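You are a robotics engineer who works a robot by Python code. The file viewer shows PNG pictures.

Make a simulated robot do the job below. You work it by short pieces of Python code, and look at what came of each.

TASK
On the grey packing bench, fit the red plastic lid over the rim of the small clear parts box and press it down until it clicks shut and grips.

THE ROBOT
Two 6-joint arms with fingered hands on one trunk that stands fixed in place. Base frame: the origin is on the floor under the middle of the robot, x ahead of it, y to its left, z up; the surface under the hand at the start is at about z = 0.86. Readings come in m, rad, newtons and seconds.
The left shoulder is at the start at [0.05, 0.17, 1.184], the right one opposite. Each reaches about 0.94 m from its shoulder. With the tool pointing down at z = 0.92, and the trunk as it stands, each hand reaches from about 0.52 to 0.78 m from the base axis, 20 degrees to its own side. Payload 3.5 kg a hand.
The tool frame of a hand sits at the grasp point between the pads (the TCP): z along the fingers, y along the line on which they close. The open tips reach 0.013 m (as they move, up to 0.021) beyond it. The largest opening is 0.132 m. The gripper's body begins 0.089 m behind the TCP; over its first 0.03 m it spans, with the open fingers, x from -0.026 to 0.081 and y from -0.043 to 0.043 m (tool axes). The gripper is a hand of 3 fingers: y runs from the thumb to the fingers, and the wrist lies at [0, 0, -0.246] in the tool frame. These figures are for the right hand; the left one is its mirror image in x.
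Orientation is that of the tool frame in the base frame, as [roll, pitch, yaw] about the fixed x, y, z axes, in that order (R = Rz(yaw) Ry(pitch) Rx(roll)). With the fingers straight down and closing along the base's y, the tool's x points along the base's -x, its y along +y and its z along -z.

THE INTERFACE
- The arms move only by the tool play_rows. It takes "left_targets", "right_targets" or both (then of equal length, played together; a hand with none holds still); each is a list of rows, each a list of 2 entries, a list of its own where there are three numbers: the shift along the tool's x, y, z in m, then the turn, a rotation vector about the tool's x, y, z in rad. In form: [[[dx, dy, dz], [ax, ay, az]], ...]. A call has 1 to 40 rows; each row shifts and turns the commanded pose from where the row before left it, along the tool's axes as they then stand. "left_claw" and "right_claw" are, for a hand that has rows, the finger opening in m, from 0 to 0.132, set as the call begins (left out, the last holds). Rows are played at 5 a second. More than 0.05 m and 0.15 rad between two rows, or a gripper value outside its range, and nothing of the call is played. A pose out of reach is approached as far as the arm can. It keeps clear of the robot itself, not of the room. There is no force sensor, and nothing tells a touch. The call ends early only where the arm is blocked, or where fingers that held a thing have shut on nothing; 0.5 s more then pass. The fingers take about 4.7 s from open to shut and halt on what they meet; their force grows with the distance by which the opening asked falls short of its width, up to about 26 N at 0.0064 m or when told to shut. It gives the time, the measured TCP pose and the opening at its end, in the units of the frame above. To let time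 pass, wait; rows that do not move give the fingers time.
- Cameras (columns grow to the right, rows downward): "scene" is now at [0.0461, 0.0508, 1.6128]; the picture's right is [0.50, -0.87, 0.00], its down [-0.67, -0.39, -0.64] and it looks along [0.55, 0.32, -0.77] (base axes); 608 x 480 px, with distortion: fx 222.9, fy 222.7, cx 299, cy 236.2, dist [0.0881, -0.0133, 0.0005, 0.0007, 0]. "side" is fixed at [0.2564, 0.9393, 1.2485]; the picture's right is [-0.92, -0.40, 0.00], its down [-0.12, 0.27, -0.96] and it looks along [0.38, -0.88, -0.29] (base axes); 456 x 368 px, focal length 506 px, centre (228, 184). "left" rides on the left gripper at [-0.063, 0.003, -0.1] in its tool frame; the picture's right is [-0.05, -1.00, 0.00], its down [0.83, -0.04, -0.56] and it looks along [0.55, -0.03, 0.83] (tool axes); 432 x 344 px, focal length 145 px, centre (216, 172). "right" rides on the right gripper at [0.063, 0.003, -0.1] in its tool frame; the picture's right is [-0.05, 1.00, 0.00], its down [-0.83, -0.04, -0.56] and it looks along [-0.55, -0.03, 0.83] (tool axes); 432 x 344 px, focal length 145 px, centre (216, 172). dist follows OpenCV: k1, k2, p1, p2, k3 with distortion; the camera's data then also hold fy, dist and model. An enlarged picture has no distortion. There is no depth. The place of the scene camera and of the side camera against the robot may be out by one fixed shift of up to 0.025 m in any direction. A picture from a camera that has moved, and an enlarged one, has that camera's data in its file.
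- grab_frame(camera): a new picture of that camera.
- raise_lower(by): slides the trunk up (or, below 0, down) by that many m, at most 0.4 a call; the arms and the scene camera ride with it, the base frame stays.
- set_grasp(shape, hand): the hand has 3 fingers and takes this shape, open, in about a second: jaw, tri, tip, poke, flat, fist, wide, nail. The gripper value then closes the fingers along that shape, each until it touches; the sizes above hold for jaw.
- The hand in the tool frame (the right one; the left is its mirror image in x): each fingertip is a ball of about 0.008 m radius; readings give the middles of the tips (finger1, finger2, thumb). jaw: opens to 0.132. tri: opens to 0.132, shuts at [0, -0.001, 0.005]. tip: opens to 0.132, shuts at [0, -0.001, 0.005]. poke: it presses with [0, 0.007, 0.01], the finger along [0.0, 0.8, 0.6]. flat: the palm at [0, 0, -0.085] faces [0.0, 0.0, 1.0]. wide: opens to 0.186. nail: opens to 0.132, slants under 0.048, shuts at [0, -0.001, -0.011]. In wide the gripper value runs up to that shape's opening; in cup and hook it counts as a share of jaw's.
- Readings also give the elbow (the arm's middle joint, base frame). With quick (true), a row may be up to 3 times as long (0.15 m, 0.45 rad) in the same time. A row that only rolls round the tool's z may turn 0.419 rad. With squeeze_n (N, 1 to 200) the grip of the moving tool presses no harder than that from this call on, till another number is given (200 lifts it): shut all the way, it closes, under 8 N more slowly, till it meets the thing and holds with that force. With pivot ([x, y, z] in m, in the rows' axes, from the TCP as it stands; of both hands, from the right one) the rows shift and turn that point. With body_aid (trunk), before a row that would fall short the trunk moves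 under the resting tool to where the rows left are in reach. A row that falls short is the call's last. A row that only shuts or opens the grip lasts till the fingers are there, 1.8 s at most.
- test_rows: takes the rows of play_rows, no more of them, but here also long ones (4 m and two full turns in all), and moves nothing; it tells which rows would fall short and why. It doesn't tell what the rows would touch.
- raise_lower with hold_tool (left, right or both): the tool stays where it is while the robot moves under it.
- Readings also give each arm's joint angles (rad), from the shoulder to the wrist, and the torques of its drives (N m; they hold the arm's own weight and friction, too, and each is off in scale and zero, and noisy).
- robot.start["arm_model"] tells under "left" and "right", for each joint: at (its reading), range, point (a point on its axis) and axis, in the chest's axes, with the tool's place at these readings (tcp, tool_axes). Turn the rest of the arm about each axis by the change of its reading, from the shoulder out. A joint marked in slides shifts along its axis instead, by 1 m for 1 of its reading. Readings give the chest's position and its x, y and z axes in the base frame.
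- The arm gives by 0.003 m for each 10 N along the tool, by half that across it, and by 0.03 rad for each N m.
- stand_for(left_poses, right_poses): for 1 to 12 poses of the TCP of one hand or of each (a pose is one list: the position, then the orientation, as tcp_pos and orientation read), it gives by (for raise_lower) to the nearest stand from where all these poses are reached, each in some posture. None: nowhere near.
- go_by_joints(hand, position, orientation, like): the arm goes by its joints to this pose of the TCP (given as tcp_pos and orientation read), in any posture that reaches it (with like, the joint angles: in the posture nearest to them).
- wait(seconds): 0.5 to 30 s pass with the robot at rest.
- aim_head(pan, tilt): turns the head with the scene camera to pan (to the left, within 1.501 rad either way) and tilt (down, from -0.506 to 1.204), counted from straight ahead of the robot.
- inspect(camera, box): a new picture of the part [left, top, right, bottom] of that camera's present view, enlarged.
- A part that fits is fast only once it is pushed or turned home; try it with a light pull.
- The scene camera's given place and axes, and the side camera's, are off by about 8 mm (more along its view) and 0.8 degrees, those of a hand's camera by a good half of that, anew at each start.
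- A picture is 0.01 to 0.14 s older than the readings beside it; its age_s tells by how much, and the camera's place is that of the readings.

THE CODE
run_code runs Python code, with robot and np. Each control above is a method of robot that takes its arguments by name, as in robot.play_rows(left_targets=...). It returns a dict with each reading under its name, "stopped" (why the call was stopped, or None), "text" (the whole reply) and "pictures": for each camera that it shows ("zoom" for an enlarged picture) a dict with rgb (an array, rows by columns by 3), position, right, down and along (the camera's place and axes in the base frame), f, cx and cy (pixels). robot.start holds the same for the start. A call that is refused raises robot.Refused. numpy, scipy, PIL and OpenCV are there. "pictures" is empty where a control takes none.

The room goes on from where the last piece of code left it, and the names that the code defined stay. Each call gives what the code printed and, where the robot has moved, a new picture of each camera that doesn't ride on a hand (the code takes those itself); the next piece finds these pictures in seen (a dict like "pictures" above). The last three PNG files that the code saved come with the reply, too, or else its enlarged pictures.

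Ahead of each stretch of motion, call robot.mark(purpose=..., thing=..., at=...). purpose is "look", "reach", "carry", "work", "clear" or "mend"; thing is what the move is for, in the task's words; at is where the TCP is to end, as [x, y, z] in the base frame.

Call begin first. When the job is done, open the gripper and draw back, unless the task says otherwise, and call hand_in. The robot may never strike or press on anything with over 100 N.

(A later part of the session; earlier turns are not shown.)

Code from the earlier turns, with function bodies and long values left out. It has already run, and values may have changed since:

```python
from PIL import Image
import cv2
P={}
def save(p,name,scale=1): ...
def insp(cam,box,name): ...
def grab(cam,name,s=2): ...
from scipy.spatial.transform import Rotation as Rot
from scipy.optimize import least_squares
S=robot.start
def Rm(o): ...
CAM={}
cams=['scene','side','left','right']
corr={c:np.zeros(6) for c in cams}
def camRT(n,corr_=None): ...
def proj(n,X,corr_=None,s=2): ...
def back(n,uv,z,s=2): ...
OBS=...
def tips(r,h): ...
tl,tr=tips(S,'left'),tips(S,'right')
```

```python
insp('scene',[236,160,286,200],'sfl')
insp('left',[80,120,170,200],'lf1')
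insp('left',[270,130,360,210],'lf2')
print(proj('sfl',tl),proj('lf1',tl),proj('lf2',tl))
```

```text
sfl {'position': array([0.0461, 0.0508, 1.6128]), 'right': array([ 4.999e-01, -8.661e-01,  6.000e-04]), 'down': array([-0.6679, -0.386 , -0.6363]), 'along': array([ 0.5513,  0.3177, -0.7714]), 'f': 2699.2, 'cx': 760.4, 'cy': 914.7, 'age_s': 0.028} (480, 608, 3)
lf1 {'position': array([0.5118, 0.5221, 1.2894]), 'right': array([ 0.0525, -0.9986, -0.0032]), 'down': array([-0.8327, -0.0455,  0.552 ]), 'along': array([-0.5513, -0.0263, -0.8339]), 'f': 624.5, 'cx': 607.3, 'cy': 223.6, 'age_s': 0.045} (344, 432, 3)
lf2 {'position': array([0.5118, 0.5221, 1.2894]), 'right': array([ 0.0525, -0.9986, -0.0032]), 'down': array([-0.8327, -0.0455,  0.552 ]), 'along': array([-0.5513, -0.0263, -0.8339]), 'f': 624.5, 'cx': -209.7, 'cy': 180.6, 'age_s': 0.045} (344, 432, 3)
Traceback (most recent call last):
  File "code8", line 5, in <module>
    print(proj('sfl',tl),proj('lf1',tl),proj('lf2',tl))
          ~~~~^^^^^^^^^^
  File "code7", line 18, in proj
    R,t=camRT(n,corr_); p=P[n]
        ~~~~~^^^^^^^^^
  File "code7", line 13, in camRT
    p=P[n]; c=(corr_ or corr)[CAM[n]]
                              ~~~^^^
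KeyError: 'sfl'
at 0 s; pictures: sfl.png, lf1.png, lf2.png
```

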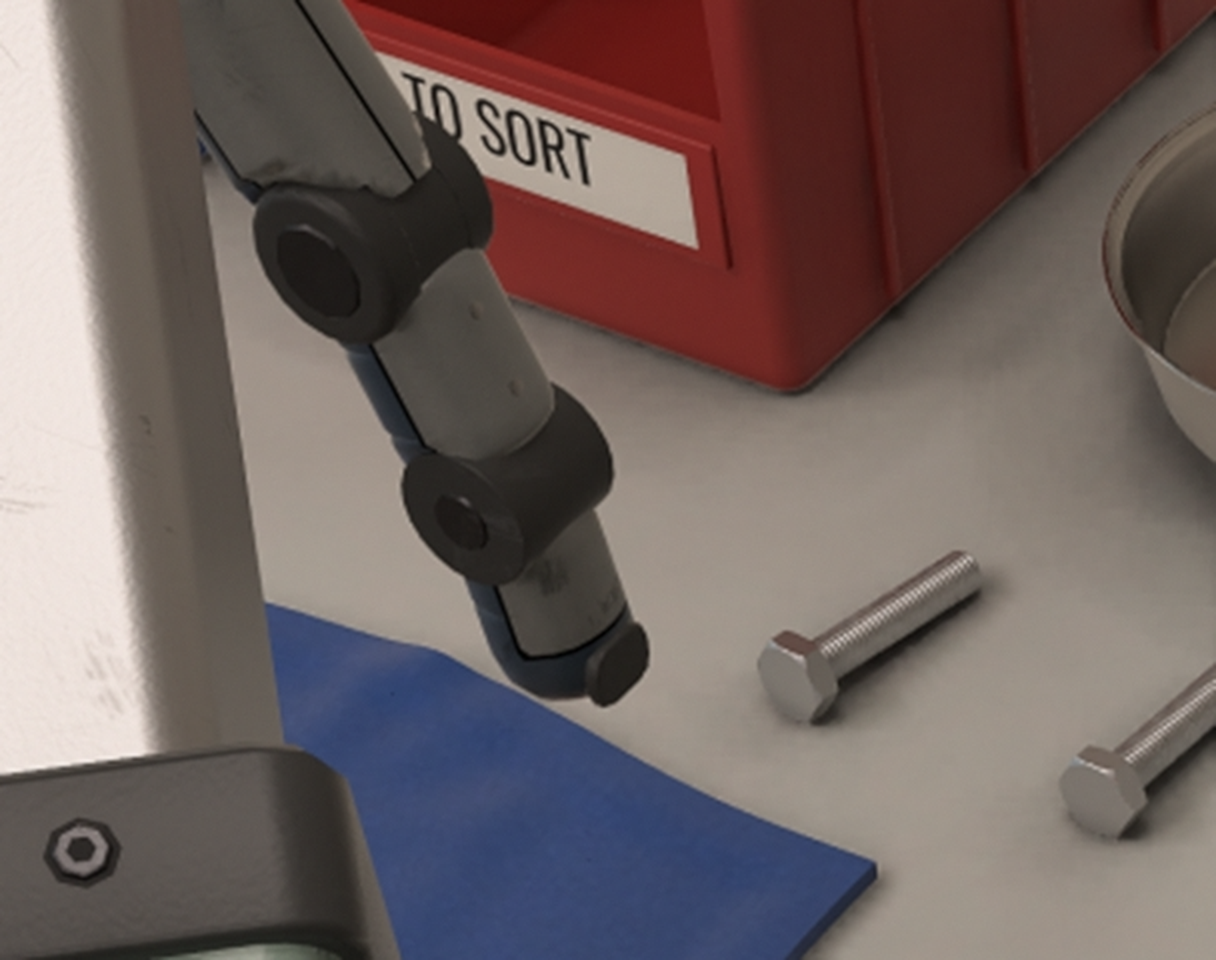

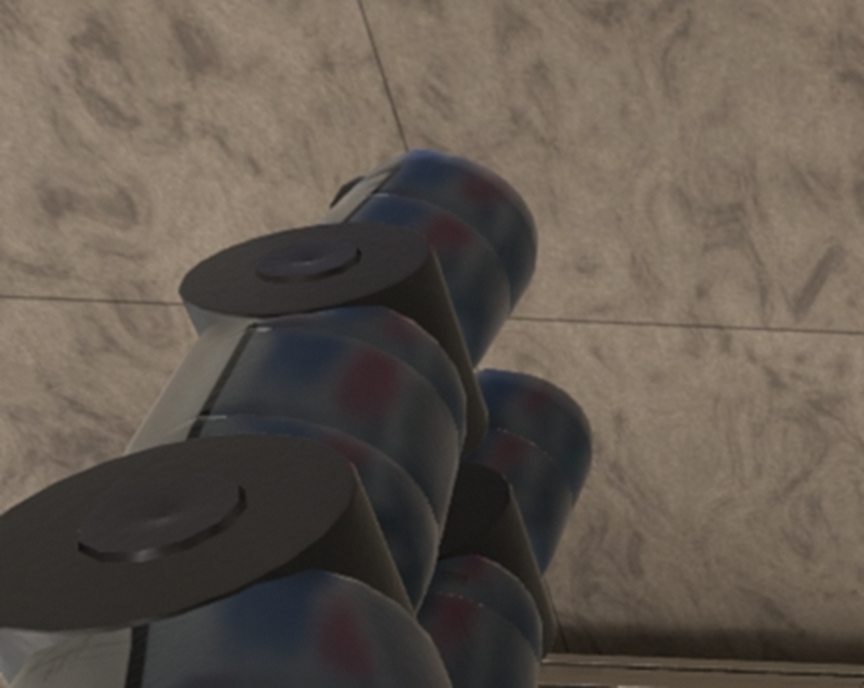

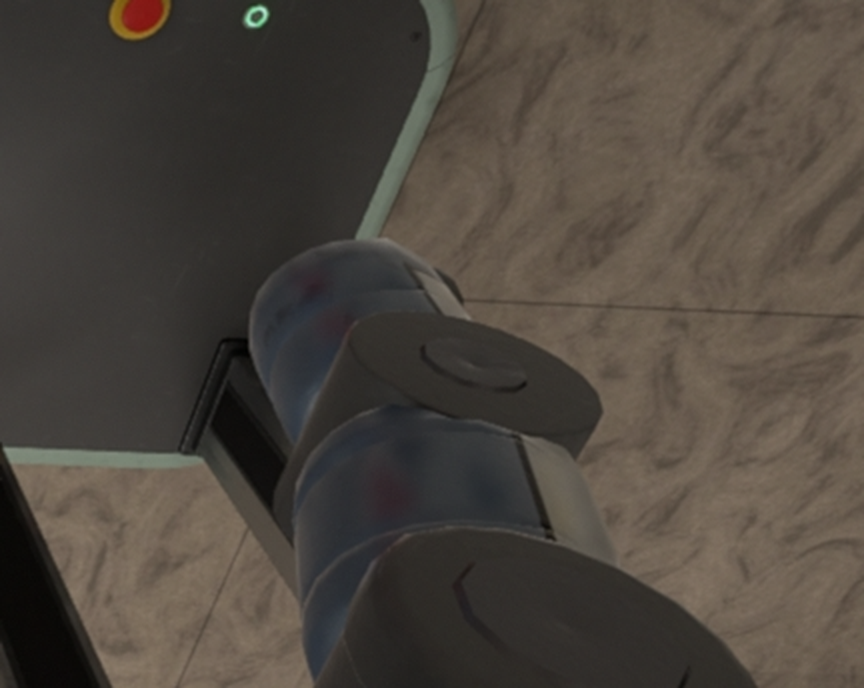

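```python
def insp(cam,box,name,sv=True):
    r=robot.inspect(camera=cam,box=box); P[name]=r['pictures']['zoom']; CAM[name]=cam
    if sv: save(P[name],name+'.png',2)
    return P[name]
def grab(cam,name,s=2):
    r=robot.grab_frame(camera=cam); P[name]=r['pictures'][cam]; save(P[name],name+'.png',s); CAM[name]=cam
    return P[name]
CAM.update(sfl='scene',lf1='left',lf2='left')
KN=[('dfing',tl[0],(142,308)),('dfing',tl[1],(327,322)),('dfing',tl[2],(741,166)),('dfing',tr[1],(410,558)),('dfing',tr[0],(497,567)),('dfing',tr[2],(694,448)),
('sfl',tl[2],(562,635)),('sblk',tr[0],(460,215)),('lf1',tl[0],(443,245)),('lf1',tl[1],(512,450)),('lf2',tl[2],(343,330)),('rblk',tr[2],(58,463)),('rblk',tr[0],(832,367)),('rblk',tr[1],(793,471))]
def BA(verbose=True):
    global corr,PT
    names=sorted({k for o in OBS.values() for k in o})
    X0=[]
    for k in names:
        n=[n for n in OBS if k in OBS[n]][-1]
        X0.append(back(n,OBS[n][k],0.865))
    def unpack(x):
        return {c:x[6*i:6*i+6] for i,c in enumerate(cams)}, dict(zip(names,x[24:].reshape(-1,3)))
    def res(x,rep=False):
        c,pt=unpack(x); out=[]
        for n,o in OBS.items():
            e=(proj(n,np.array([pt[k] for k in o]),c)-np.array(list(o.values())))
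            if rep: print(n,np.round(e,1).tolist())
            out.append(e.ravel()/1.5)
        for n,X,uv in KN:
            d=np.linalg.norm(X-P[n]['position'])
            e=(proj(n,X,c)[0]-uv)/(2*P[n]['f'])*d
            if rep: print(n,np.round(e*1000,1))
            out.append(e/0.001)
        for k in cams:
            sp,sr=(0.015,0.01) if k in('scene','side') else (0.003,0.006)
            out+= [c[k][:3]/sp,c[k][3:]/sr]
        for grp in (['A','B','C','D','E','lFL','lFR','lNL','lNR'],['cFL','cFR','cNL','cNR'],['bFL','bFR','bNL','bNR']):
            z=np.array([pt[k][2] for k in grp]); out.append((z-z.mean())/0.0003)
        return np.concatenate(out)
    s=least_squares(res,np.r_[np.concatenate([corr[c] for c in cams]),np.ravel(X0)],x_scale=0.01)
    corr,PT=unpack(s.x)
    if verbose: res(s.x,True)
    print('cost',s.cost,len(s.fun))
    for c in cams: print(c,np.round(corr[c],4))
    sd=np.sqrt(np.diag(np.linalg.inv(s.jac.T@s.jac)))[24:].reshape(-1,3)
    for k,d in zip(names,sd): print(k,np.round(PT[k],4),np.round(d,4))
BA()
```

```text
slcd [[0.2, 0.4], [0.1, -0.1], [0.5, 0.7], [0.5, -0.3], [0.3, 0.6], [-0.1, 0.0], [-0.7, -1.7], [-0.9, -0.0], [-0.0, 0.3]]
llcd [[0.1, 0.7], [0.1, -0.2], [-0.4, 0.6], [-0.5, 0.9], [-0.3, 0.3], [0.9, -1.0], [0.9, 0.8], [0.3, -1.3], [-1.6, 0.0]]
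dlcd [[-0.3, 0.7], [0.4, 1.2], [-0.5, 0.5], [-0.1, 0.7], [-0.3, 0.6], [0.0, -1.3], [1.1, -1.3], [0.0, -1.4]]
rcard [[-0.1, 0.9], [-0.4, 0.1], [0.0, 0.7], [-0.5, 0.3], [-0.2, 0.5], [-0.1, -0.8], [0.4, 0.1], [0.8, -1.2]]
sblk [[-0.7, -0.3], [-0.4, 0.5], [0.1, 0.1], [-0.4, 0.4], [0.4, 0.1], [0.6, -0.3], [0.3, -0.4]]
rblk [[-0.8, -0.2], [-0.3, -0.5], [0.2, -0.1], [-0.0, -0.2], [0.6, -0.2], [0.4, -0.8]]
dbox [[-0.3, -0.0], [-0.1, -0.1]]
lbox [[-0.5, -0.8], [0.6, 0.3]]
dlid [[-0.4, -0.4], [0.3, 0.5], [0.3, 0.7], [-0.2, -0.9]]
dfing [0.1 0. ]
dfing [-0.2  0.3]
dfing [-0.1 -0.2]
dfing [-0.7 -0. ]
dfing [ 0.8 -0. ]
dfing [0.3 0.7]
sfl [ 0.1 -0.8]
sblk [0.2 1.1]
lf1 [-0.2  0.4]
lf1 [-0.2 -0.5]
lf2 [ 0.3 -0.6]
rblk [-0.  -0.4]
rblk [-0.6 -0.4]
rblk [1.2 0.9]
cost 23.18975499818285 179
scene [-0.0211  0.0014  0.0118  0.0024 -0.0029  0.01  ]
side [0.0036 0.0029 0.0082 0.0021 0.001  0.0002]
left [-0.003  -0.0004 -0.0025 -0.0015 -0.0038  0.0065]
right [ 0.0014 -0.0019  0.0063 -0.0004 -0.0067  0.0046]
A [0.5995 0.4066 0.8677] [0.0008 0.0005 0.0009]
B [0.6018 0.3716 0.8677] [0.0008 0.0005 0.0009]
C [0.5841 0.3615 0.8677] [0.0008 0.0005 0.0009]
D [0.5667 0.3728 0.8677] [0.0008 0.0005 0.0009]
E [0.5729 0.4133 0.8677] [0.0008 0.0005 0.0009]
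bFL [0.8477 0.3287 0.8796] [0.0014 0.001  0.0011]
bFR [0.8683 0.1619 0.8797] [0.0014 0.001  0.0011]
bNL [0.7396 0.3157 0.8797] [0.0011 0.0008 0.001 ]
bNR [0.7602 0.1496 0.8797] [0.0011 0.0008 0.001 ]
cFL [0.6387 0.095  0.8613] [0.0008 0.0008 0.001 ]
cFR [ 0.6458 -0.0319  0.8614] [0.001  0.0013 0.001 ]
cNL [0.5634 0.0909 0.8615] [0.0008 0.0008 0.001 ]
cNR [ 0.5698 -0.0357  0.8614] [0.0009 0.0011 0.001 ]
lFL [0.6257 0.4718 0.8673] [0.0009 0.0006 0.0009]
lFR [0.6366 0.3131 0.867 ] [0.0008 0.0005 0.0009]
lNL [0.5325 0.4657 0.8672] [0.0008 0.0006 0.0009]
lNR [0.5436 0.3066 0.8672] [0.0007 0.0005 0.0008]
at 0 s; pictures: none, as the robot has not moved
```

```python
from scipy.spatial import ConvexHull
from PIL import ImageDraw
def rrect(cx,cy,yaw,a,b,r,z,n=14):
    pts=[]
    for k,(sx,sy) in enumerate([(1,1),(-1,1),(-1,-1),(1,-1)]):
        t=np.linspace(0,np.pi/2,n)+k*np.pi/2
        pts.append(np.c_[sx*(a-r)+r*np.cos(t),sy*(b-r)+r*np.sin(t)])
    p=np.vstack(pts); c,s=np.cos(yaw),np.sin(yaw)
    return np.c_[cx+c*p[:,0]-s*p[:,1],cy+s*p[:,0]+c*p[:,1],np.full(len(p),z)]
def hulld(uv,q):
    h=ConvexHull(uv); return (np.asarray(q,float)@h.equations[:,:2].T+h.equations[:,2]).max(1)
def boxpts(x):
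    cx,cy,yaw,a,b,r,z=x[:7]
    return np.vstack([rrect(cx,cy,yaw,a-0.001,b-0.001,r-0.001,z),rrect(cx,cy,yaw,a,b,r,z-0.001),rrect(cx,cy,yaw,a,b,r,z-0.0035)])
SB={'sbox':[(630,99),(580,106),(540,128),(400,342),(300,503),(281,550),(277,580),(285,610),(303,635),(560,764),(610,771),(660,763),(700,745),(725,713),(900,385),(935,315),(944,275),(935,235),(905,198),(870,178),(700,112)],
'rbox':[(520,52),(560,66),(585,100),(592,140),(585,190),(540,385),(492,570),(470,615),(430,641),(300,650),(260,637),(237,600),(240,400),(247,220),(258,150),(290,98),(340,68),(430,58)],
'dbox':[(80,255),(90,235),(170,175),(220,155),(280,149),(350,158),(560,189),(760,220),(810,238),(829,262),(100,290),(700,387)],
'lbox':[(274,500),(285,535),(320,549),(450,555),(500,541),(560,497),(600,435),(720,230),(850,5),(400,175),(310,385)]}
def fit(fun,x0,SS,prior=None):
    def res(x):
        X=fun(x); out=[hulld(proj(n,X),q) for n,q in SS.items()]
        if prior: out.append(prior(x))
        return np.concatenate(out)
    s=least_squares(res,x0,x_scale=0.01,loss='soft_l1',f_scale=2,diff_step=None)
    for n,q in SS.items():
        e=hulld(proj(n,fun(s.x)),q); print(n,np.round(e,1) if len(e)<30 else (len(e),e.mean().round(2),e.std().round(2)))
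    print(np.round(s.x,4)); return s.x
xb=fit(boxpts,[0.6,0.22,0.08,0.08,0.045,0.02,0.92],SB)
def overlay(n,Xs,name,hull=True):
    im=Image.fromarray(P[n]['rgb'].astype(np.uint8)); im=im.resize((im.width*2,im.height*2),Image.LANCZOS); d=ImageDraw.Draw(im)
    for X,col in zip(Xs,['lime','cyan','yellow','magenta']):
        uv=proj(n,X)
        if hull: uv=uv[ConvexHull(uv).vertices]
        d.line([tuple(u) for u in np.vstack([uv,uv[:1]])],fill=col,width=1)
    im.save(name)
for n in ['sbox','rbox','dbox']: overlay(n,[boxpts(xb)],'o_'+n+'.png')
```

```text
sbox [-0.2 -1.  -2.4 -1.2 -1.1 -2.4  0.4  1.  -0.6  1.9  0.7 -0.7  1.  -2.2
  0.3 -1.1 -1.7  0.8  2.7  1.8  2.6]
rbox [-1.1 -1.   0.3  0.5  0.8  3.5  1.   2.2  0.9 -1.8 -2.8 -1.8  0.4 -0.7
  1.1  2.6  0.3  0. ]
dbox [-4.7 -3.   1.4  0.9  0.8 -0.9  0.3  0.2 -0.6 -2.6 -0.1  6.1]
lbox [ 0.3  2.1 -1.1 -1.3 -1.1  1.6  0.1  1.9  2.4  2.5  0.9]
[0.5999 0.2096 0.0043 0.0816 0.0454 0.0265 0.9206]
at 0 s; pictures: o_sbox.png, o_rbox.png, o_dbox.png
```

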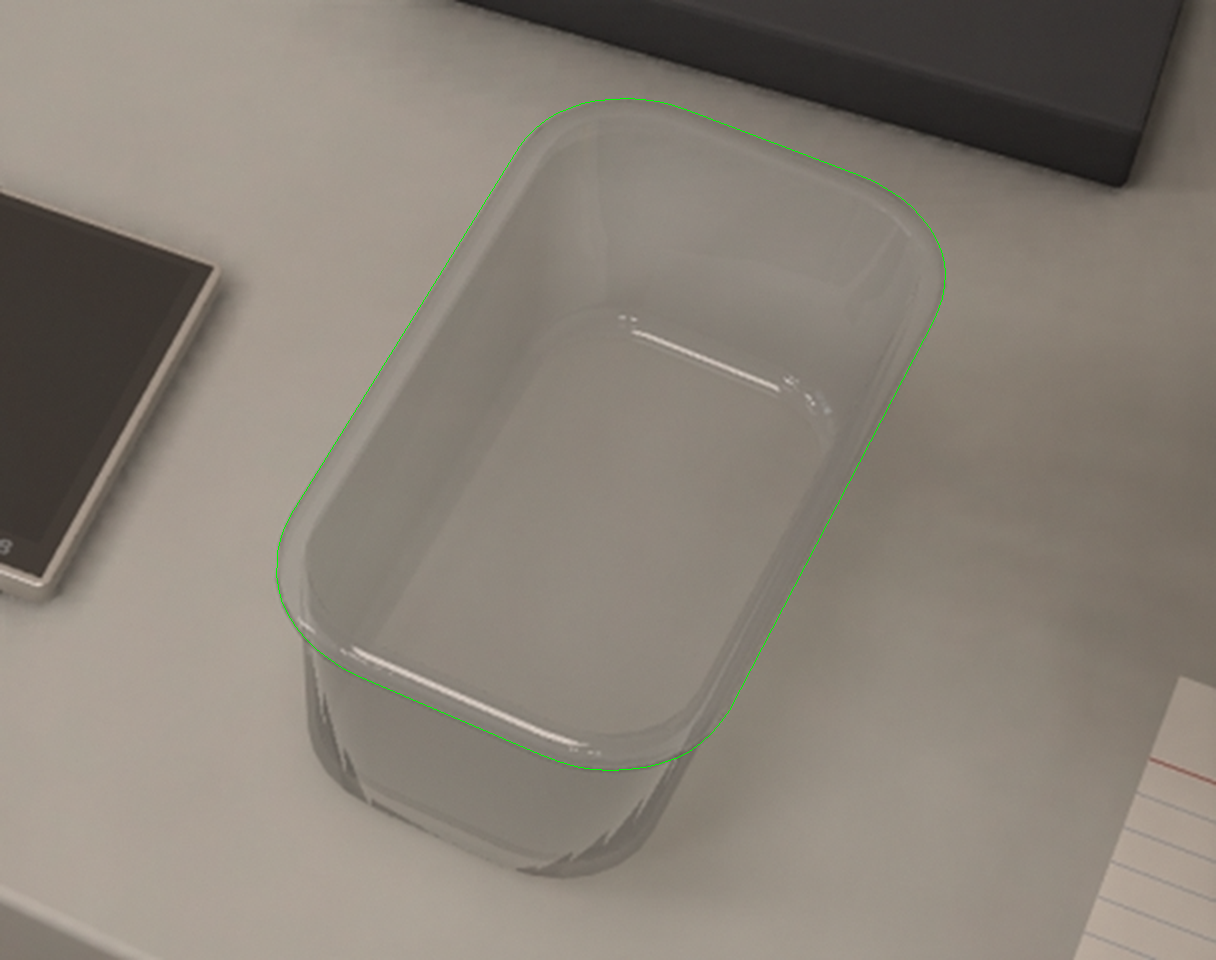

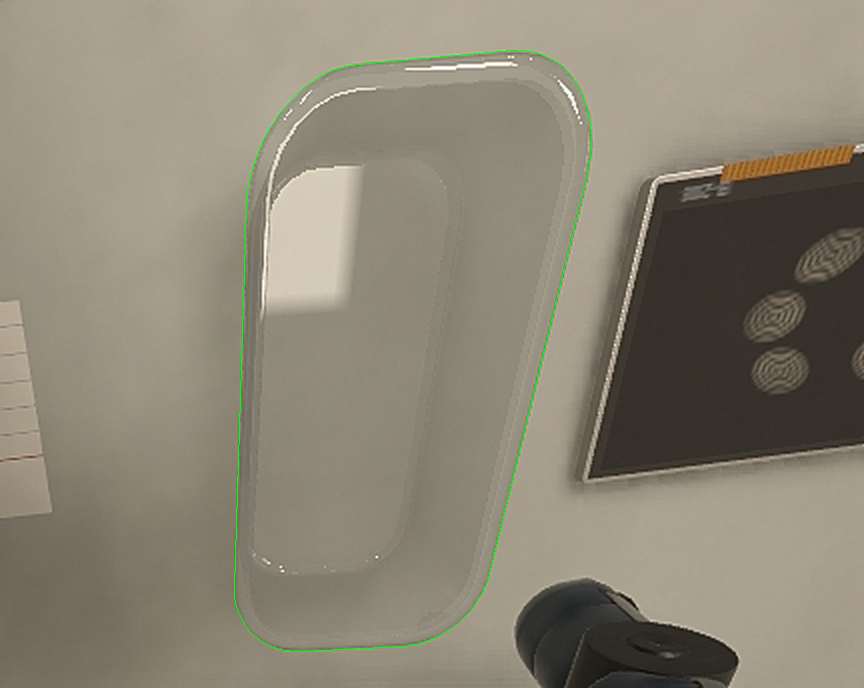

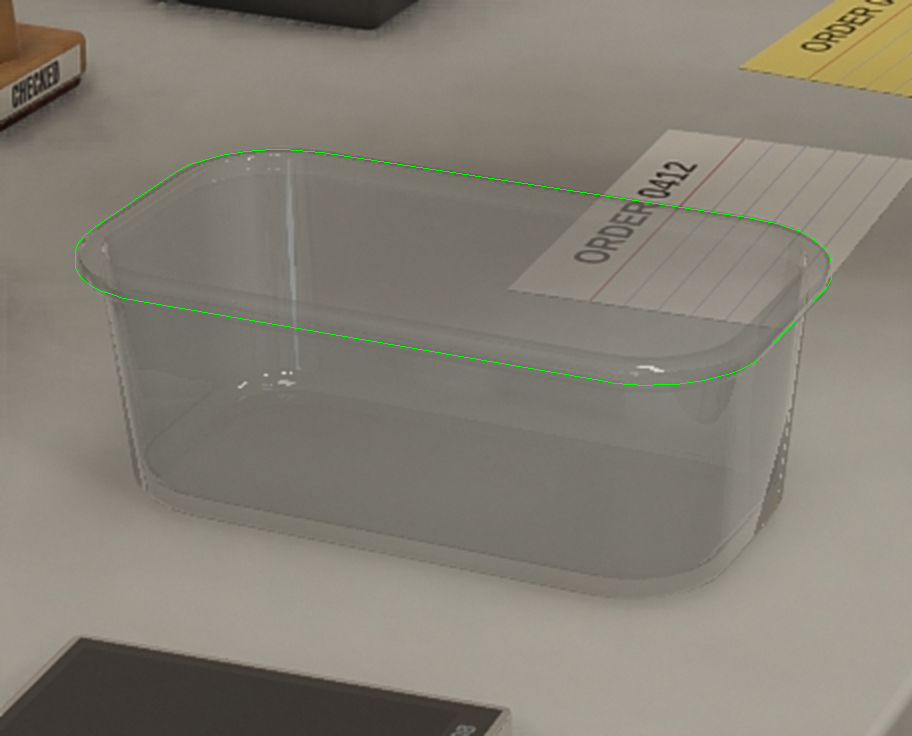

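```python
def redcont(n,step=12,excl=None,thr=None):
    im=Image.fromarray(P[n]['rgb'].astype(np.uint8)); im=np.asarray(im.resize((im.width*2,im.height*2),Image.BICUBIC)).astype(float)
    m=((im[...,0]-im[...,1])>(thr or 0.42)*im[...,0])&(im[...,0]>45)
    m=cv2.morphologyEx(m.astype(np.uint8),cv2.MORPH_OPEN,np.ones((3,3)))
    cs,_=cv2.findContours(m,cv2.RETR_EXTERNAL,cv2.CHAIN_APPROX_NONE)
    c=max(cs,key=cv2.contourArea)[:,0,:]+0.5
    H,W=m.shape
    c=c[(c[:,0]>4)&(c[:,0]<W-4)&(c[:,1]>4)&(c[:,1]<H-4)]
    if excl: c=c[~excl(c)]
    return c[::step]
def lidpts(x):
    cx,cy,yaw,a,b,r,zt,zb=x[:8]
    return np.vstack([rrect(cx,cy,yaw,a-0.005,b-0.005,r-0.005,zt),rrect(cx,cy,yaw,a-0.002,b-0.002,r-0.002,zt-0.001),rrect(cx,cy,yaw,a,b,r,zt-0.004),rrect(cx,cy,yaw,a,b,r,zb)])
SL={'slid':redcont('slid',excl=lambda c:((c[:,0]<490)&(c[:,1]>700))|(c[:,0]<375)),'llid':redcont('llid',excl=lambda c:(c[:,1]>568)),'dlid':redcont('dlid'),'dlcd':redcont('dlcd'),'rcard':redcont('rcard',excl=lambda c:c[:,1]>590)}
xl=fit(lidpts,[0.6,0.53,0.0,0.085,0.048,0.028,0.88,0.865],SL)
for n in ['slid','llid','dlid']: overlay(n,[lidpts(xl)],'o_'+n+'.png')
for uv in [(476,829),(462,768),(372,787)]: print(back('slid',uv,0.861))
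print(back('llid',(157,577),0.863),back('llid',(140,10),0.863),back('llid',(144,300),0.863),back('llid',(400,634),0.861))
```

```text
slid (97, np.float64(0.43), np.float64(1.08))
llid (96, np.float64(-0.3), np.float64(0.41))
dlid (59, np.float64(-0.97), np.float64(1.21))
dlcd (53, np.float64(0.35), np.float64(1.24))
rcard [-0.7 -0.6 -0.4 -1.2 -1.  -0.9 -0.8 -0.6 -0.5 -0.4 -1.1 -1.  -0.6 -1.
  0.   0.8  1.8  2.   0.2]
[5.797e-01 5.393e-01 7.000e-04 8.450e-02 4.850e-02 3.040e-02 8.883e-01
 8.700e-01]
[0.49627946 0.51464909 0.861     ]
[0.50893118 0.52739314 0.861     ]
[0.49490959 0.54132087 0.861     ]
[0.490331   0.63438728 0.863     ] [0.63195864 0.62252412 0.863     ] [0.56789171 0.62941332 0.863     ] [0.47570748 0.54469084 0.861     ]
at 0 s; pictures: o_slid.png, o_llid.png, o_dlid.png
```

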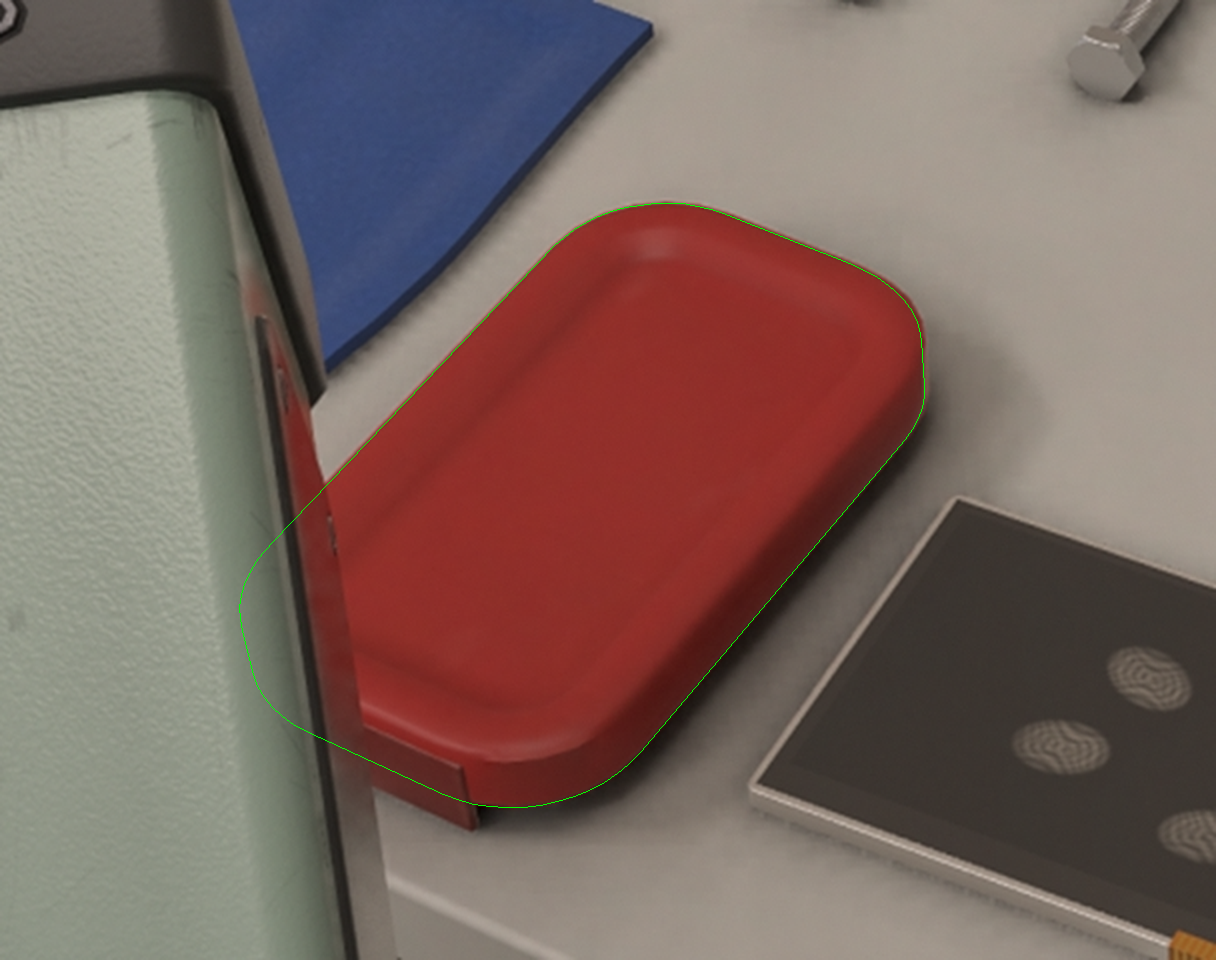

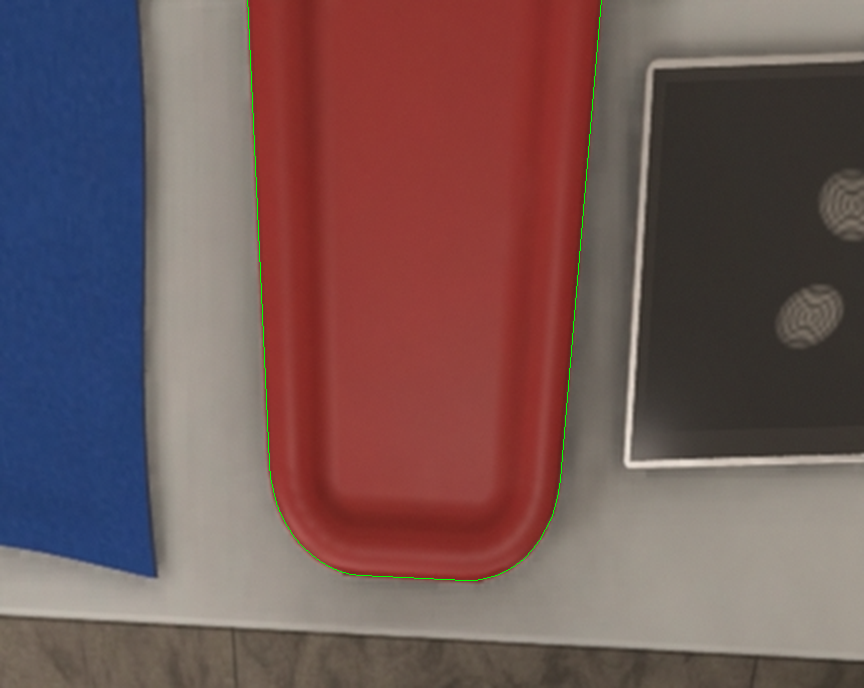

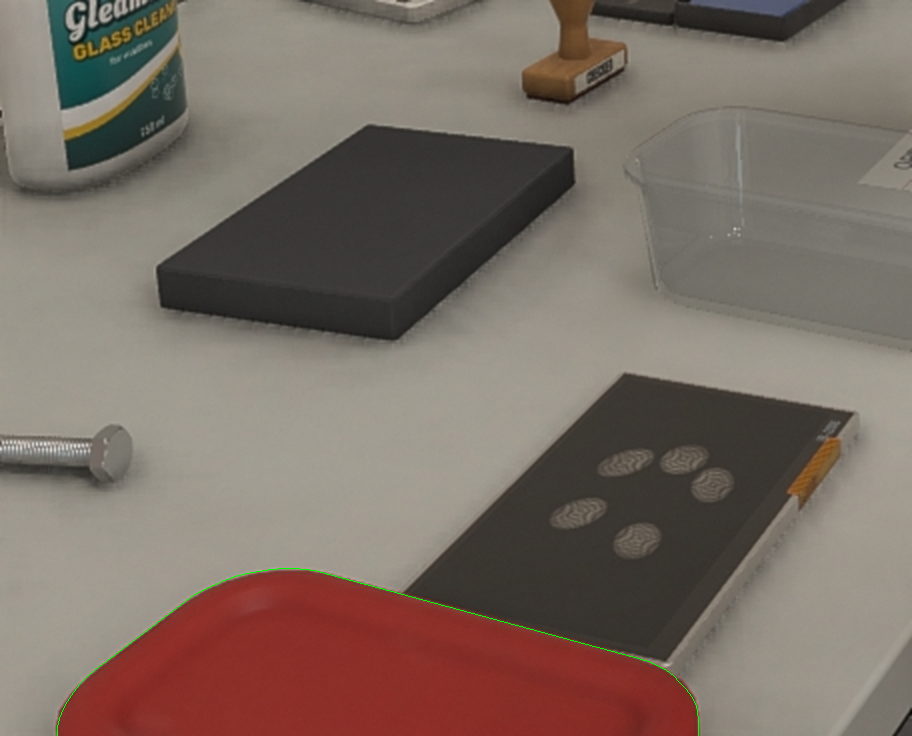

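```python
RD=np.diag([-1.,1,-1])
last=S
def pose(r,h): return np.array(r[h+'_tcp_pos']),Rm(r[h+'_orientation'])
def ease(n): 
    t=np.arange(1,n+1)/n; return 3*t**2-2*t**3
def rows_from(p0,R0,ps,Rs):
    out=[];p,R=p0,R0
    for q,Q in zip(ps,Rs):
        out.append([(R.T@(q-p)).tolist(),Rot.from_matrix(R.T@Q).as_rotvec().tolist()]);p,R=q,Q
    return out
def bez(pts,s):
    pts=[np.array(p,float) for p in pts]
    while len(pts)>1: pts=[a+(b-a)*s for a,b in zip(pts,pts[1:])]
    return pts[0]
def plan(h,ctrl,n,R1=None,r=None):
    p0,R0=pose(r or last,h); R1=R0 if R1 is None else R1
    w=Rot.from_matrix(R0.T@R1).as_rotvec()
    return rows_from(p0,R0,[bez([p0]+list(ctrl),s) for s in ease(n)],[R0@Rot.from_rotvec(w*s).as_matrix() for s in ease(n)])
def show(r,hs=('left',)):
    print('t',r['time_s'],'stopped',r['stopped'],'chest',r['chest position'])
    for h in hs:
        for k in ['tcp_pos','orientation','finger_gap','fingertips','joint angles','joint torques']: print(h,k,r[h+'_'+k])
L=plan('left',[[0.575,0.539,1.10],[0.5797,0.5395,0.945]],12,RD)
Rr=plan('right',[[0.62,-0.06,1.0627]],12)
print(robot.test_rows(left_targets=L,right_targets=Rr)['text'])
print(robot.stand_for(left_poses=[[0.58,0.539,0.883,np.pi,0,np.pi],[0.6,0.21,0.91,np.pi,0,np.pi],[0.6,0.21,1.0,np.pi,0,np.pi]])['text'])
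```

```text
every row is in reach
left fingertips at the last pose, as now bent (base frame): [[0.592, 0.612, 0.942], [0.568, 0.612, 0.942], [0.58, 0.463, 0.943]]
right fingertips at the last pose, as now bent (base frame): [[0.607, 0.014, 1.059], [0.631, 0.014, 1.059], [0.619, -0.135, 1.06]]
by: -0.1
at 0 s; pictures: scene, side
```

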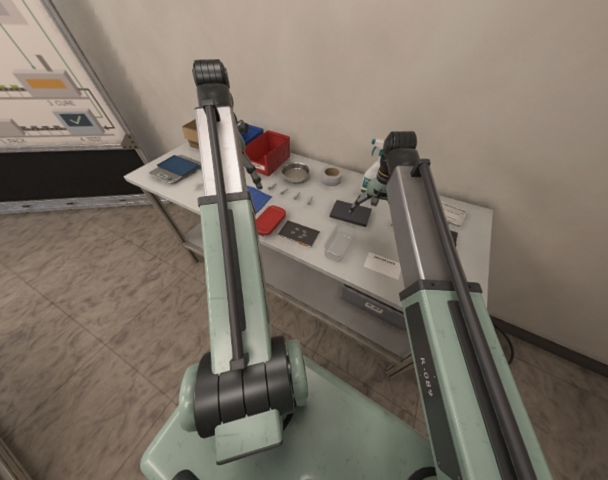

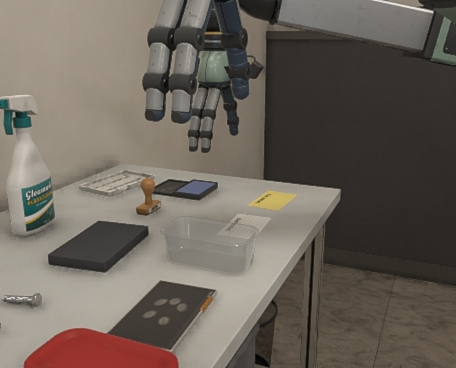

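```python
p0,R0=pose(S,'left')
W=[np.array(p) for p in [[0.58,0.539,0.945],[0.58,0.539,0.881],[0.58,0.539,0.97],[0.6,0.21,0.97],[0.6,0.21,0.90],[0.6,0.21,1.05]]]
print(robot.test_rows(left_targets=rows_from(p0,R0,W,[RD]*len(W)))['text'])
for w in W: print(w,robot.stand_for(left_poses=[list(w)+[np.pi,0,np.pi]])['text'])
```

```text
left hand would fall short: row 5 (row 5: the arm would meet the other arm; short by 0.042 m and 0.0 rad; another posture of the arm reaches the last pose; with body_aid the robot looks for a place from which the rows are in reach)
left fingertips at the last pose, as now bent (base frame): [[0.612, 0.282, 1.047], [0.588, 0.282, 1.047], [0.6, 0.133, 1.048]]
[0.58  0.539 0.945] by: 0.0
[0.58  0.539 0.881] by: 0.0
[0.58  0.539 0.97 ] by: 0.0
[0.6  0.21 0.97] by: 0.0
[0.6  0.21 0.9 ] by: -0.1
[0.6  0.21 1.05] by: 0.0
at 0 s; pictures: scene, side
```

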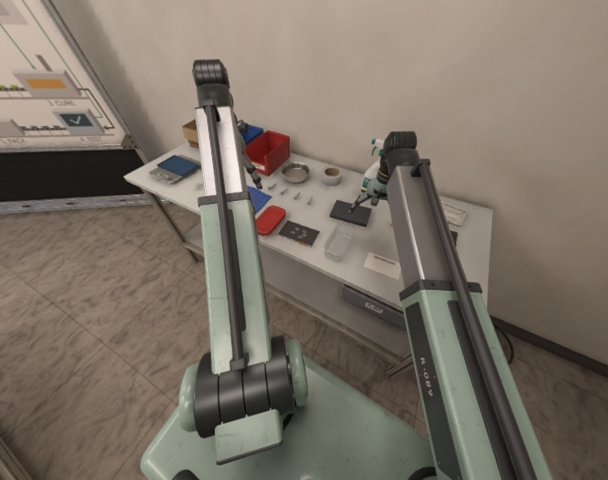

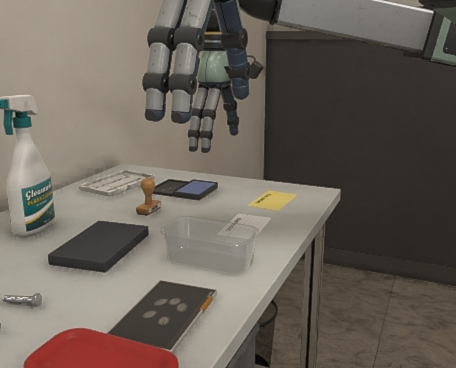

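```python
robot.mark(purpose='reach',thing='red plastic lid',at=[0.5797,0.5395,0.883])
last=robot.play_rows(left_targets=L,right_targets=Rr,left_claw=0.114)
show(last,('left','right')); r1=last
grab('left','l1')
print(P['l1']['position'])
overlay('l1',[lidpts(xl)],'o_l1.png')
insp('side',[0,190,230,368],'d1')
print(tips(last,'left'),proj('d1',tips(last,'left')))
```

```text
t 3.6 stopped None chest [0.0012, -0.0006, 1.1835]
left tcp_pos [0.5789, 0.5379, 0.9485]
left orientation [3.139, 0.002, -3.14]
left finger_gap 0.1119
left fingertips [[-0.0114, 0.0659, 0.0044], [0.0121, 0.0651, 0.0056], [-0.0003, -0.0658, 0.0042]]
left joint angles [0.607, 1.588, 0.0, 0.223, 0.0, -1.583, 0.963]
left joint torques [-0.42, 14.04, 0.35, -0.39, -0.24, 0.07, 0.24]
right tcp_pos [0.6196, -0.0602, 1.0636]
right orientation [-3.14, 0.0, -3.141]
right finger_gap 0.1318
right fingertips [[0.0126, 0.0735, 0.0048], [-0.0115, 0.0743, 0.0046], [0.0004, -0.0756, 0.0044]]
right joint angles [-0.188, 1.785, 0.0, 0.173, 0.0, -1.785, -1.382]
right joint torques [0.25, 14.69, -0.75, 5.83, -0.06, 0.08, 0.07]
[0.6422 0.54   1.0482]
[[0.59020345 0.60382927 0.94429368]
 [0.5667072  0.60299496 0.94304461]
 [0.57931352 0.47211169 0.94413003]] [[191.60531118 649.7494043 ]
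 [269.4742693  674.76002628]
 [524.24682993 422.24872879]]
at 4 s; pictures: scene, side, l1.png, o_l1.png, d1.png
```

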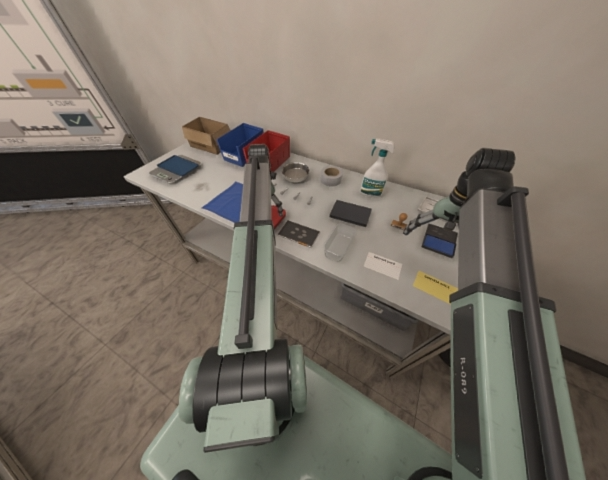

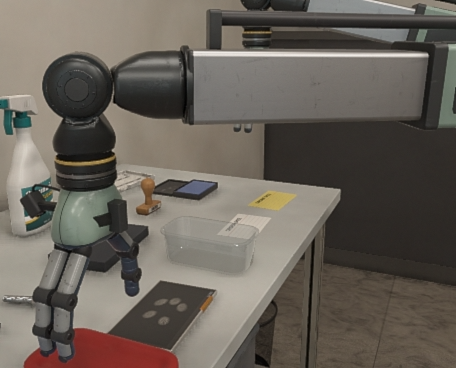

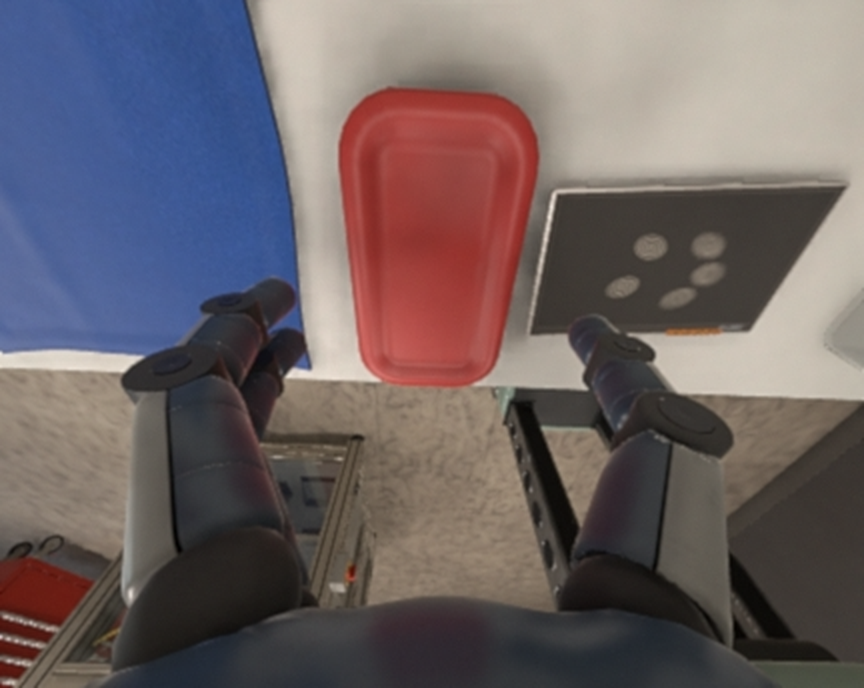

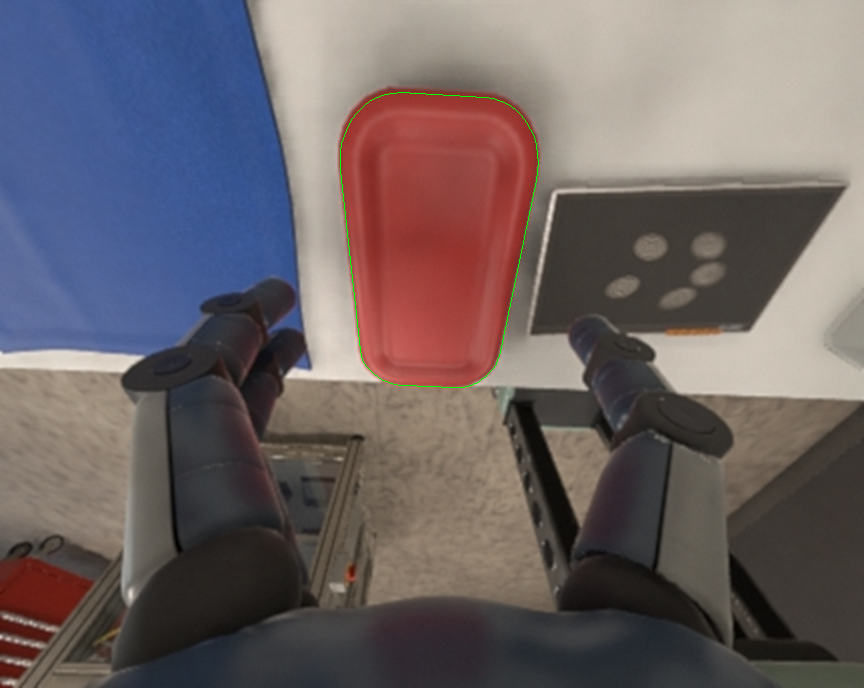

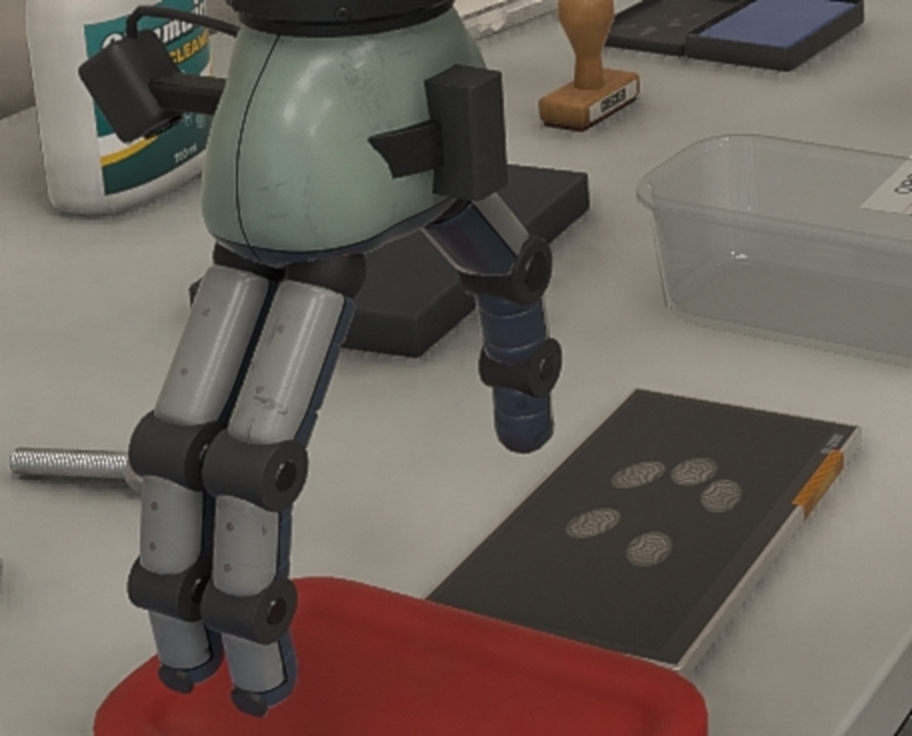

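```python
insp('left',[255,60,432,200],'llcd1')
insp('left',[115,35,325,200],'llid1')
print({k:proj('llcd1',PT[k])[0].round(0).tolist() for k in OBS['llcd']})
```

```text
{'A': [341.0, 317.0], 'B': [482.0, 314.0], 'C': [481.0, 383.0], 'D': [406.0, 441.0], 'E': [273.0, 414.0], 'lFL': [116.0, 188.0], 'lFR': [816.0, 171.0], 'lNR': [581.0, 520.0], 'lNL': [48.0, 530.0]}
at 4 s; pictures: llcd1.png, llid1.png
```

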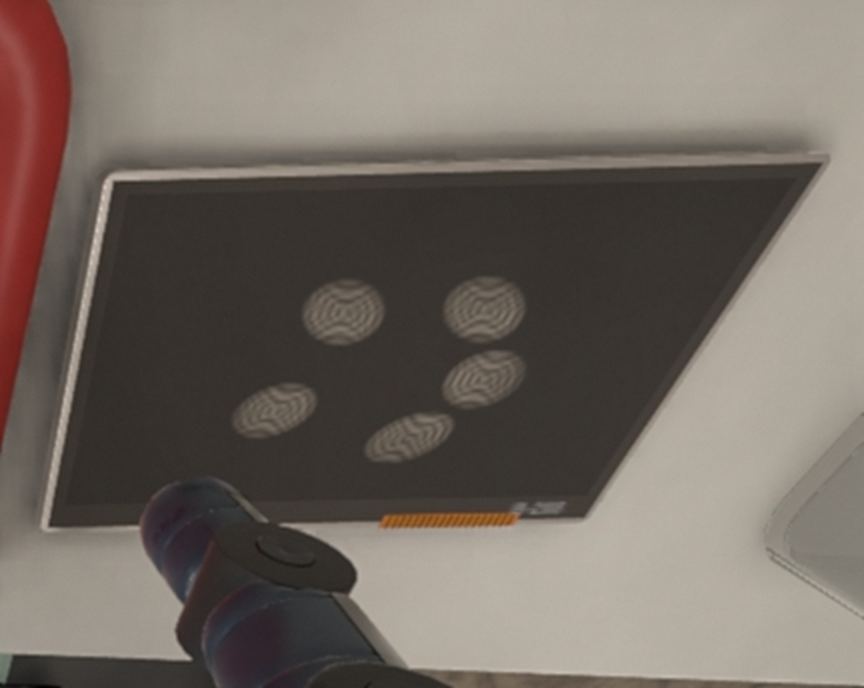

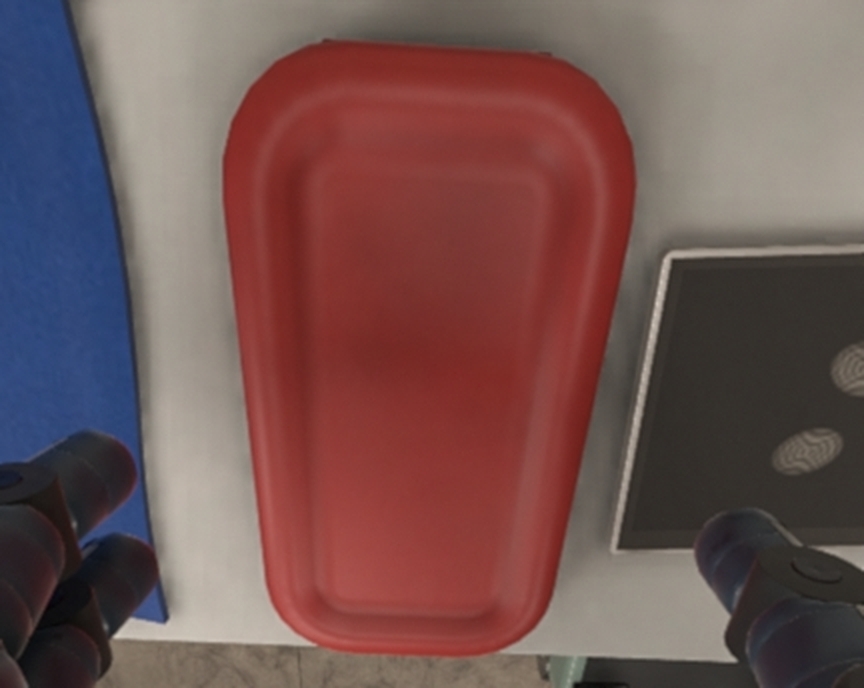

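```python
OBS['llcd1']=dict(A=(343,312),B=(485,309),C=(484,379),D=(409,437),E=(275,410),lFL=(113,182),lFR=(821,163),lNR=(582,517),lNL=(49,527))
BA()
xb=fit(boxpts,xb,SB)
SL['llid1']=redcont('llid1',excl=lambda c:(c[:,1]<60)&((abs(c[:,0]-330)<25)|(abs(c[:,0]-545)<25)))
xl=fit(lidpts,xl,SL)
overlay('llid1',[lidpts(xl)],'o.png')
```

```text
slcd [[0.3, 0.5], [0.4, -0.1], [0.8, 0.7], [0.7, -0.3], [0.6, 0.7], [-0.9, 0.2], [-0.3, -1.8], [-1.4, 0.0], [-0.0, 0.3]]
llcd [[0.1, 0.8], [0.2, -0.2], [-0.2, 0.5], [-0.3, 0.8], [-0.1, 0.2], [-0.2, -0.7], [0.7, 0.3], [0.1, -1.3], [-1.4, -0.0]]
dlcd [[-0.3, 1.0], [0.4, 1.1], [-0.4, 0.3], [-0.2, 0.5], [-0.2, 0.6], [-0.3, -1.1], [0.9, -1.0], [-0.1, -1.5]]
rcard [[-0.1, 0.9], [-0.6, 0.2], [-0.1, 0.8], [-0.6, 0.3], [-0.2, 0.4], [-0.5, -0.4], [0.6, -0.2], [1.0, -1.1]]
sblk [[-0.7, -0.1], [-0.7, 0.6], [0.1, 0.1], [-0.2, 0.3], [0.4, 0.1], [0.5, -0.5], [0.3, -0.6]]
rblk [[-0.8, -0.2], [-0.4, -0.4], [0.2, -0.0], [0.2, -0.2], [0.6, -0.1], [0.3, -0.9]]
dbox [[-0.2, 0.1], [-0.0, -0.3]]
lbox [[-0.2, -0.8], [0.5, 0.1]]
dlid [[-0.4, -0.2], [0.4, 0.3], [0.4, 0.6], [-0.2, -0.5]]
llcd1 [[0.1, -0.2], [-0.6, 0.1], [-0.8, 0.0], [-0.7, 0.2], [-0.6, -0.1], [1.9, -0.5], [-0.2, 1.0], [1.5, 0.2], [-0.2, 0.2]]
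dfing [0.3 0.1]
dfing [-0.   0.3]
dfing [-0.2 -0.3]
dfing [-0.5 -0. ]
dfing [ 0.9 -0.1]
dfing [0.3 0.5]
sfl [ 0.2 -0.9]
sblk [-0.1  1.1]
lf1 [-0.2  0.1]
lf1 [-0.2 -0.7]
lf2 [ 0.6 -0.9]
rblk [ 0.  -0.4]
rblk [-0.5 -0.6]
rblk [1.3 0.6]
cost 27.58281874957137 197
scene [-0.0223  0.0032  0.0118  0.0048 -0.0013  0.0104]
side [0.0034 0.0031 0.0073 0.002  0.0009 0.0035]
left [-0.0028  0.0004 -0.0023  0.0031 -0.0057  0.0067]
right [ 0.0014 -0.0021  0.0064 -0.0033 -0.0076  0.0058]
A [0.6006 0.4068 0.8673] [0.0005 0.0005 0.0006]
B [0.6029 0.3717 0.8673] [0.0005 0.0005 0.0006]
C [0.5851 0.3616 0.8673] [0.0005 0.0005 0.0006]
D [0.5678 0.3729 0.8672] [0.0005 0.0005 0.0006]
E [0.574  0.4135 0.8673] [0.0005 0.0005 0.0006]
bFL [0.8492 0.3285 0.8797] [0.001  0.0009 0.0009]
bFR [0.8695 0.1615 0.8797] [0.0011 0.0008 0.0009]
bNL [0.7407 0.3157 0.8797] [0.0008 0.0008 0.0009]
bNR [0.7611 0.1493 0.8797] [0.0009 0.0007 0.0009]
cFL [0.6395 0.0947 0.8607] [0.0007 0.0007 0.0007]
cFR [ 0.6465 -0.0323  0.8607] [0.0009 0.0012 0.0008]
cNL [0.564  0.0909 0.8608] [0.0007 0.0007 0.0008]
cNR [ 0.5703 -0.036   0.8608] [0.0008 0.0009 0.0008]
lFL [0.627  0.4723 0.8668] [0.0005 0.0005 0.0006]
lFR [0.6377 0.3131 0.8666] [0.0005 0.0005 0.0006]
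lNL [0.5336 0.466  0.8668] [0.0005 0.0005 0.0006]
lNR [0.5445 0.3069 0.8666] [0.0005 0.0005 0.0006]
sbox [-0.1 -0.9 -2.1 -1.  -1.3 -2.7  0.2  0.8 -0.6  2.2  1.1 -0.3  1.4 -1.7
  0.3 -1.1 -1.9  0.6  2.6  1.8  2.7]
rbox [-1.2 -1.2  0.2  0.6  1.   4.   1.7  2.5  0.9 -2.  -3.3 -2.2  0.2 -0.8
  0.9  2.3  0.  -0.1]
dbox [-5.6 -2.7  1.7  1.4  1.3 -0.5  0.2 -0.4 -1.2 -2.6 -1.2  6.6]
lbox [ 0.7  2.7 -0.7 -1.  -1.2  1.2 -0.3  2.   3.1  2.1  0.9]
[0.6007 0.2096 0.0025 0.0818 0.0454 0.0264 0.9202]
slid (97, np.float64(0.02), np.float64(1.14))
llid (96, np.float64(-0.54), np.float64(0.39))
dlid (59, np.float64(-0.91), np.float64(1.11))
dlcd (53, np.float64(0.32), np.float64(1.27))
rcard [-0.3 -0.2 -0.2 -0.9 -0.8 -0.7 -0.6 -0.5 -0.4 -0.3 -1.1 -1.  -0.7 -1.3
 -0.6 -0.   0.7  0.6 -1.2]
llid1 (132, np.float64(0.38), np.float64(0.73))
[ 5.811e-01  5.398e-01 -8.000e-04  8.470e-02  4.870e-02  3.000e-02
  8.880e-01  8.697e-01]
at 4 s; pictures: o.png
```

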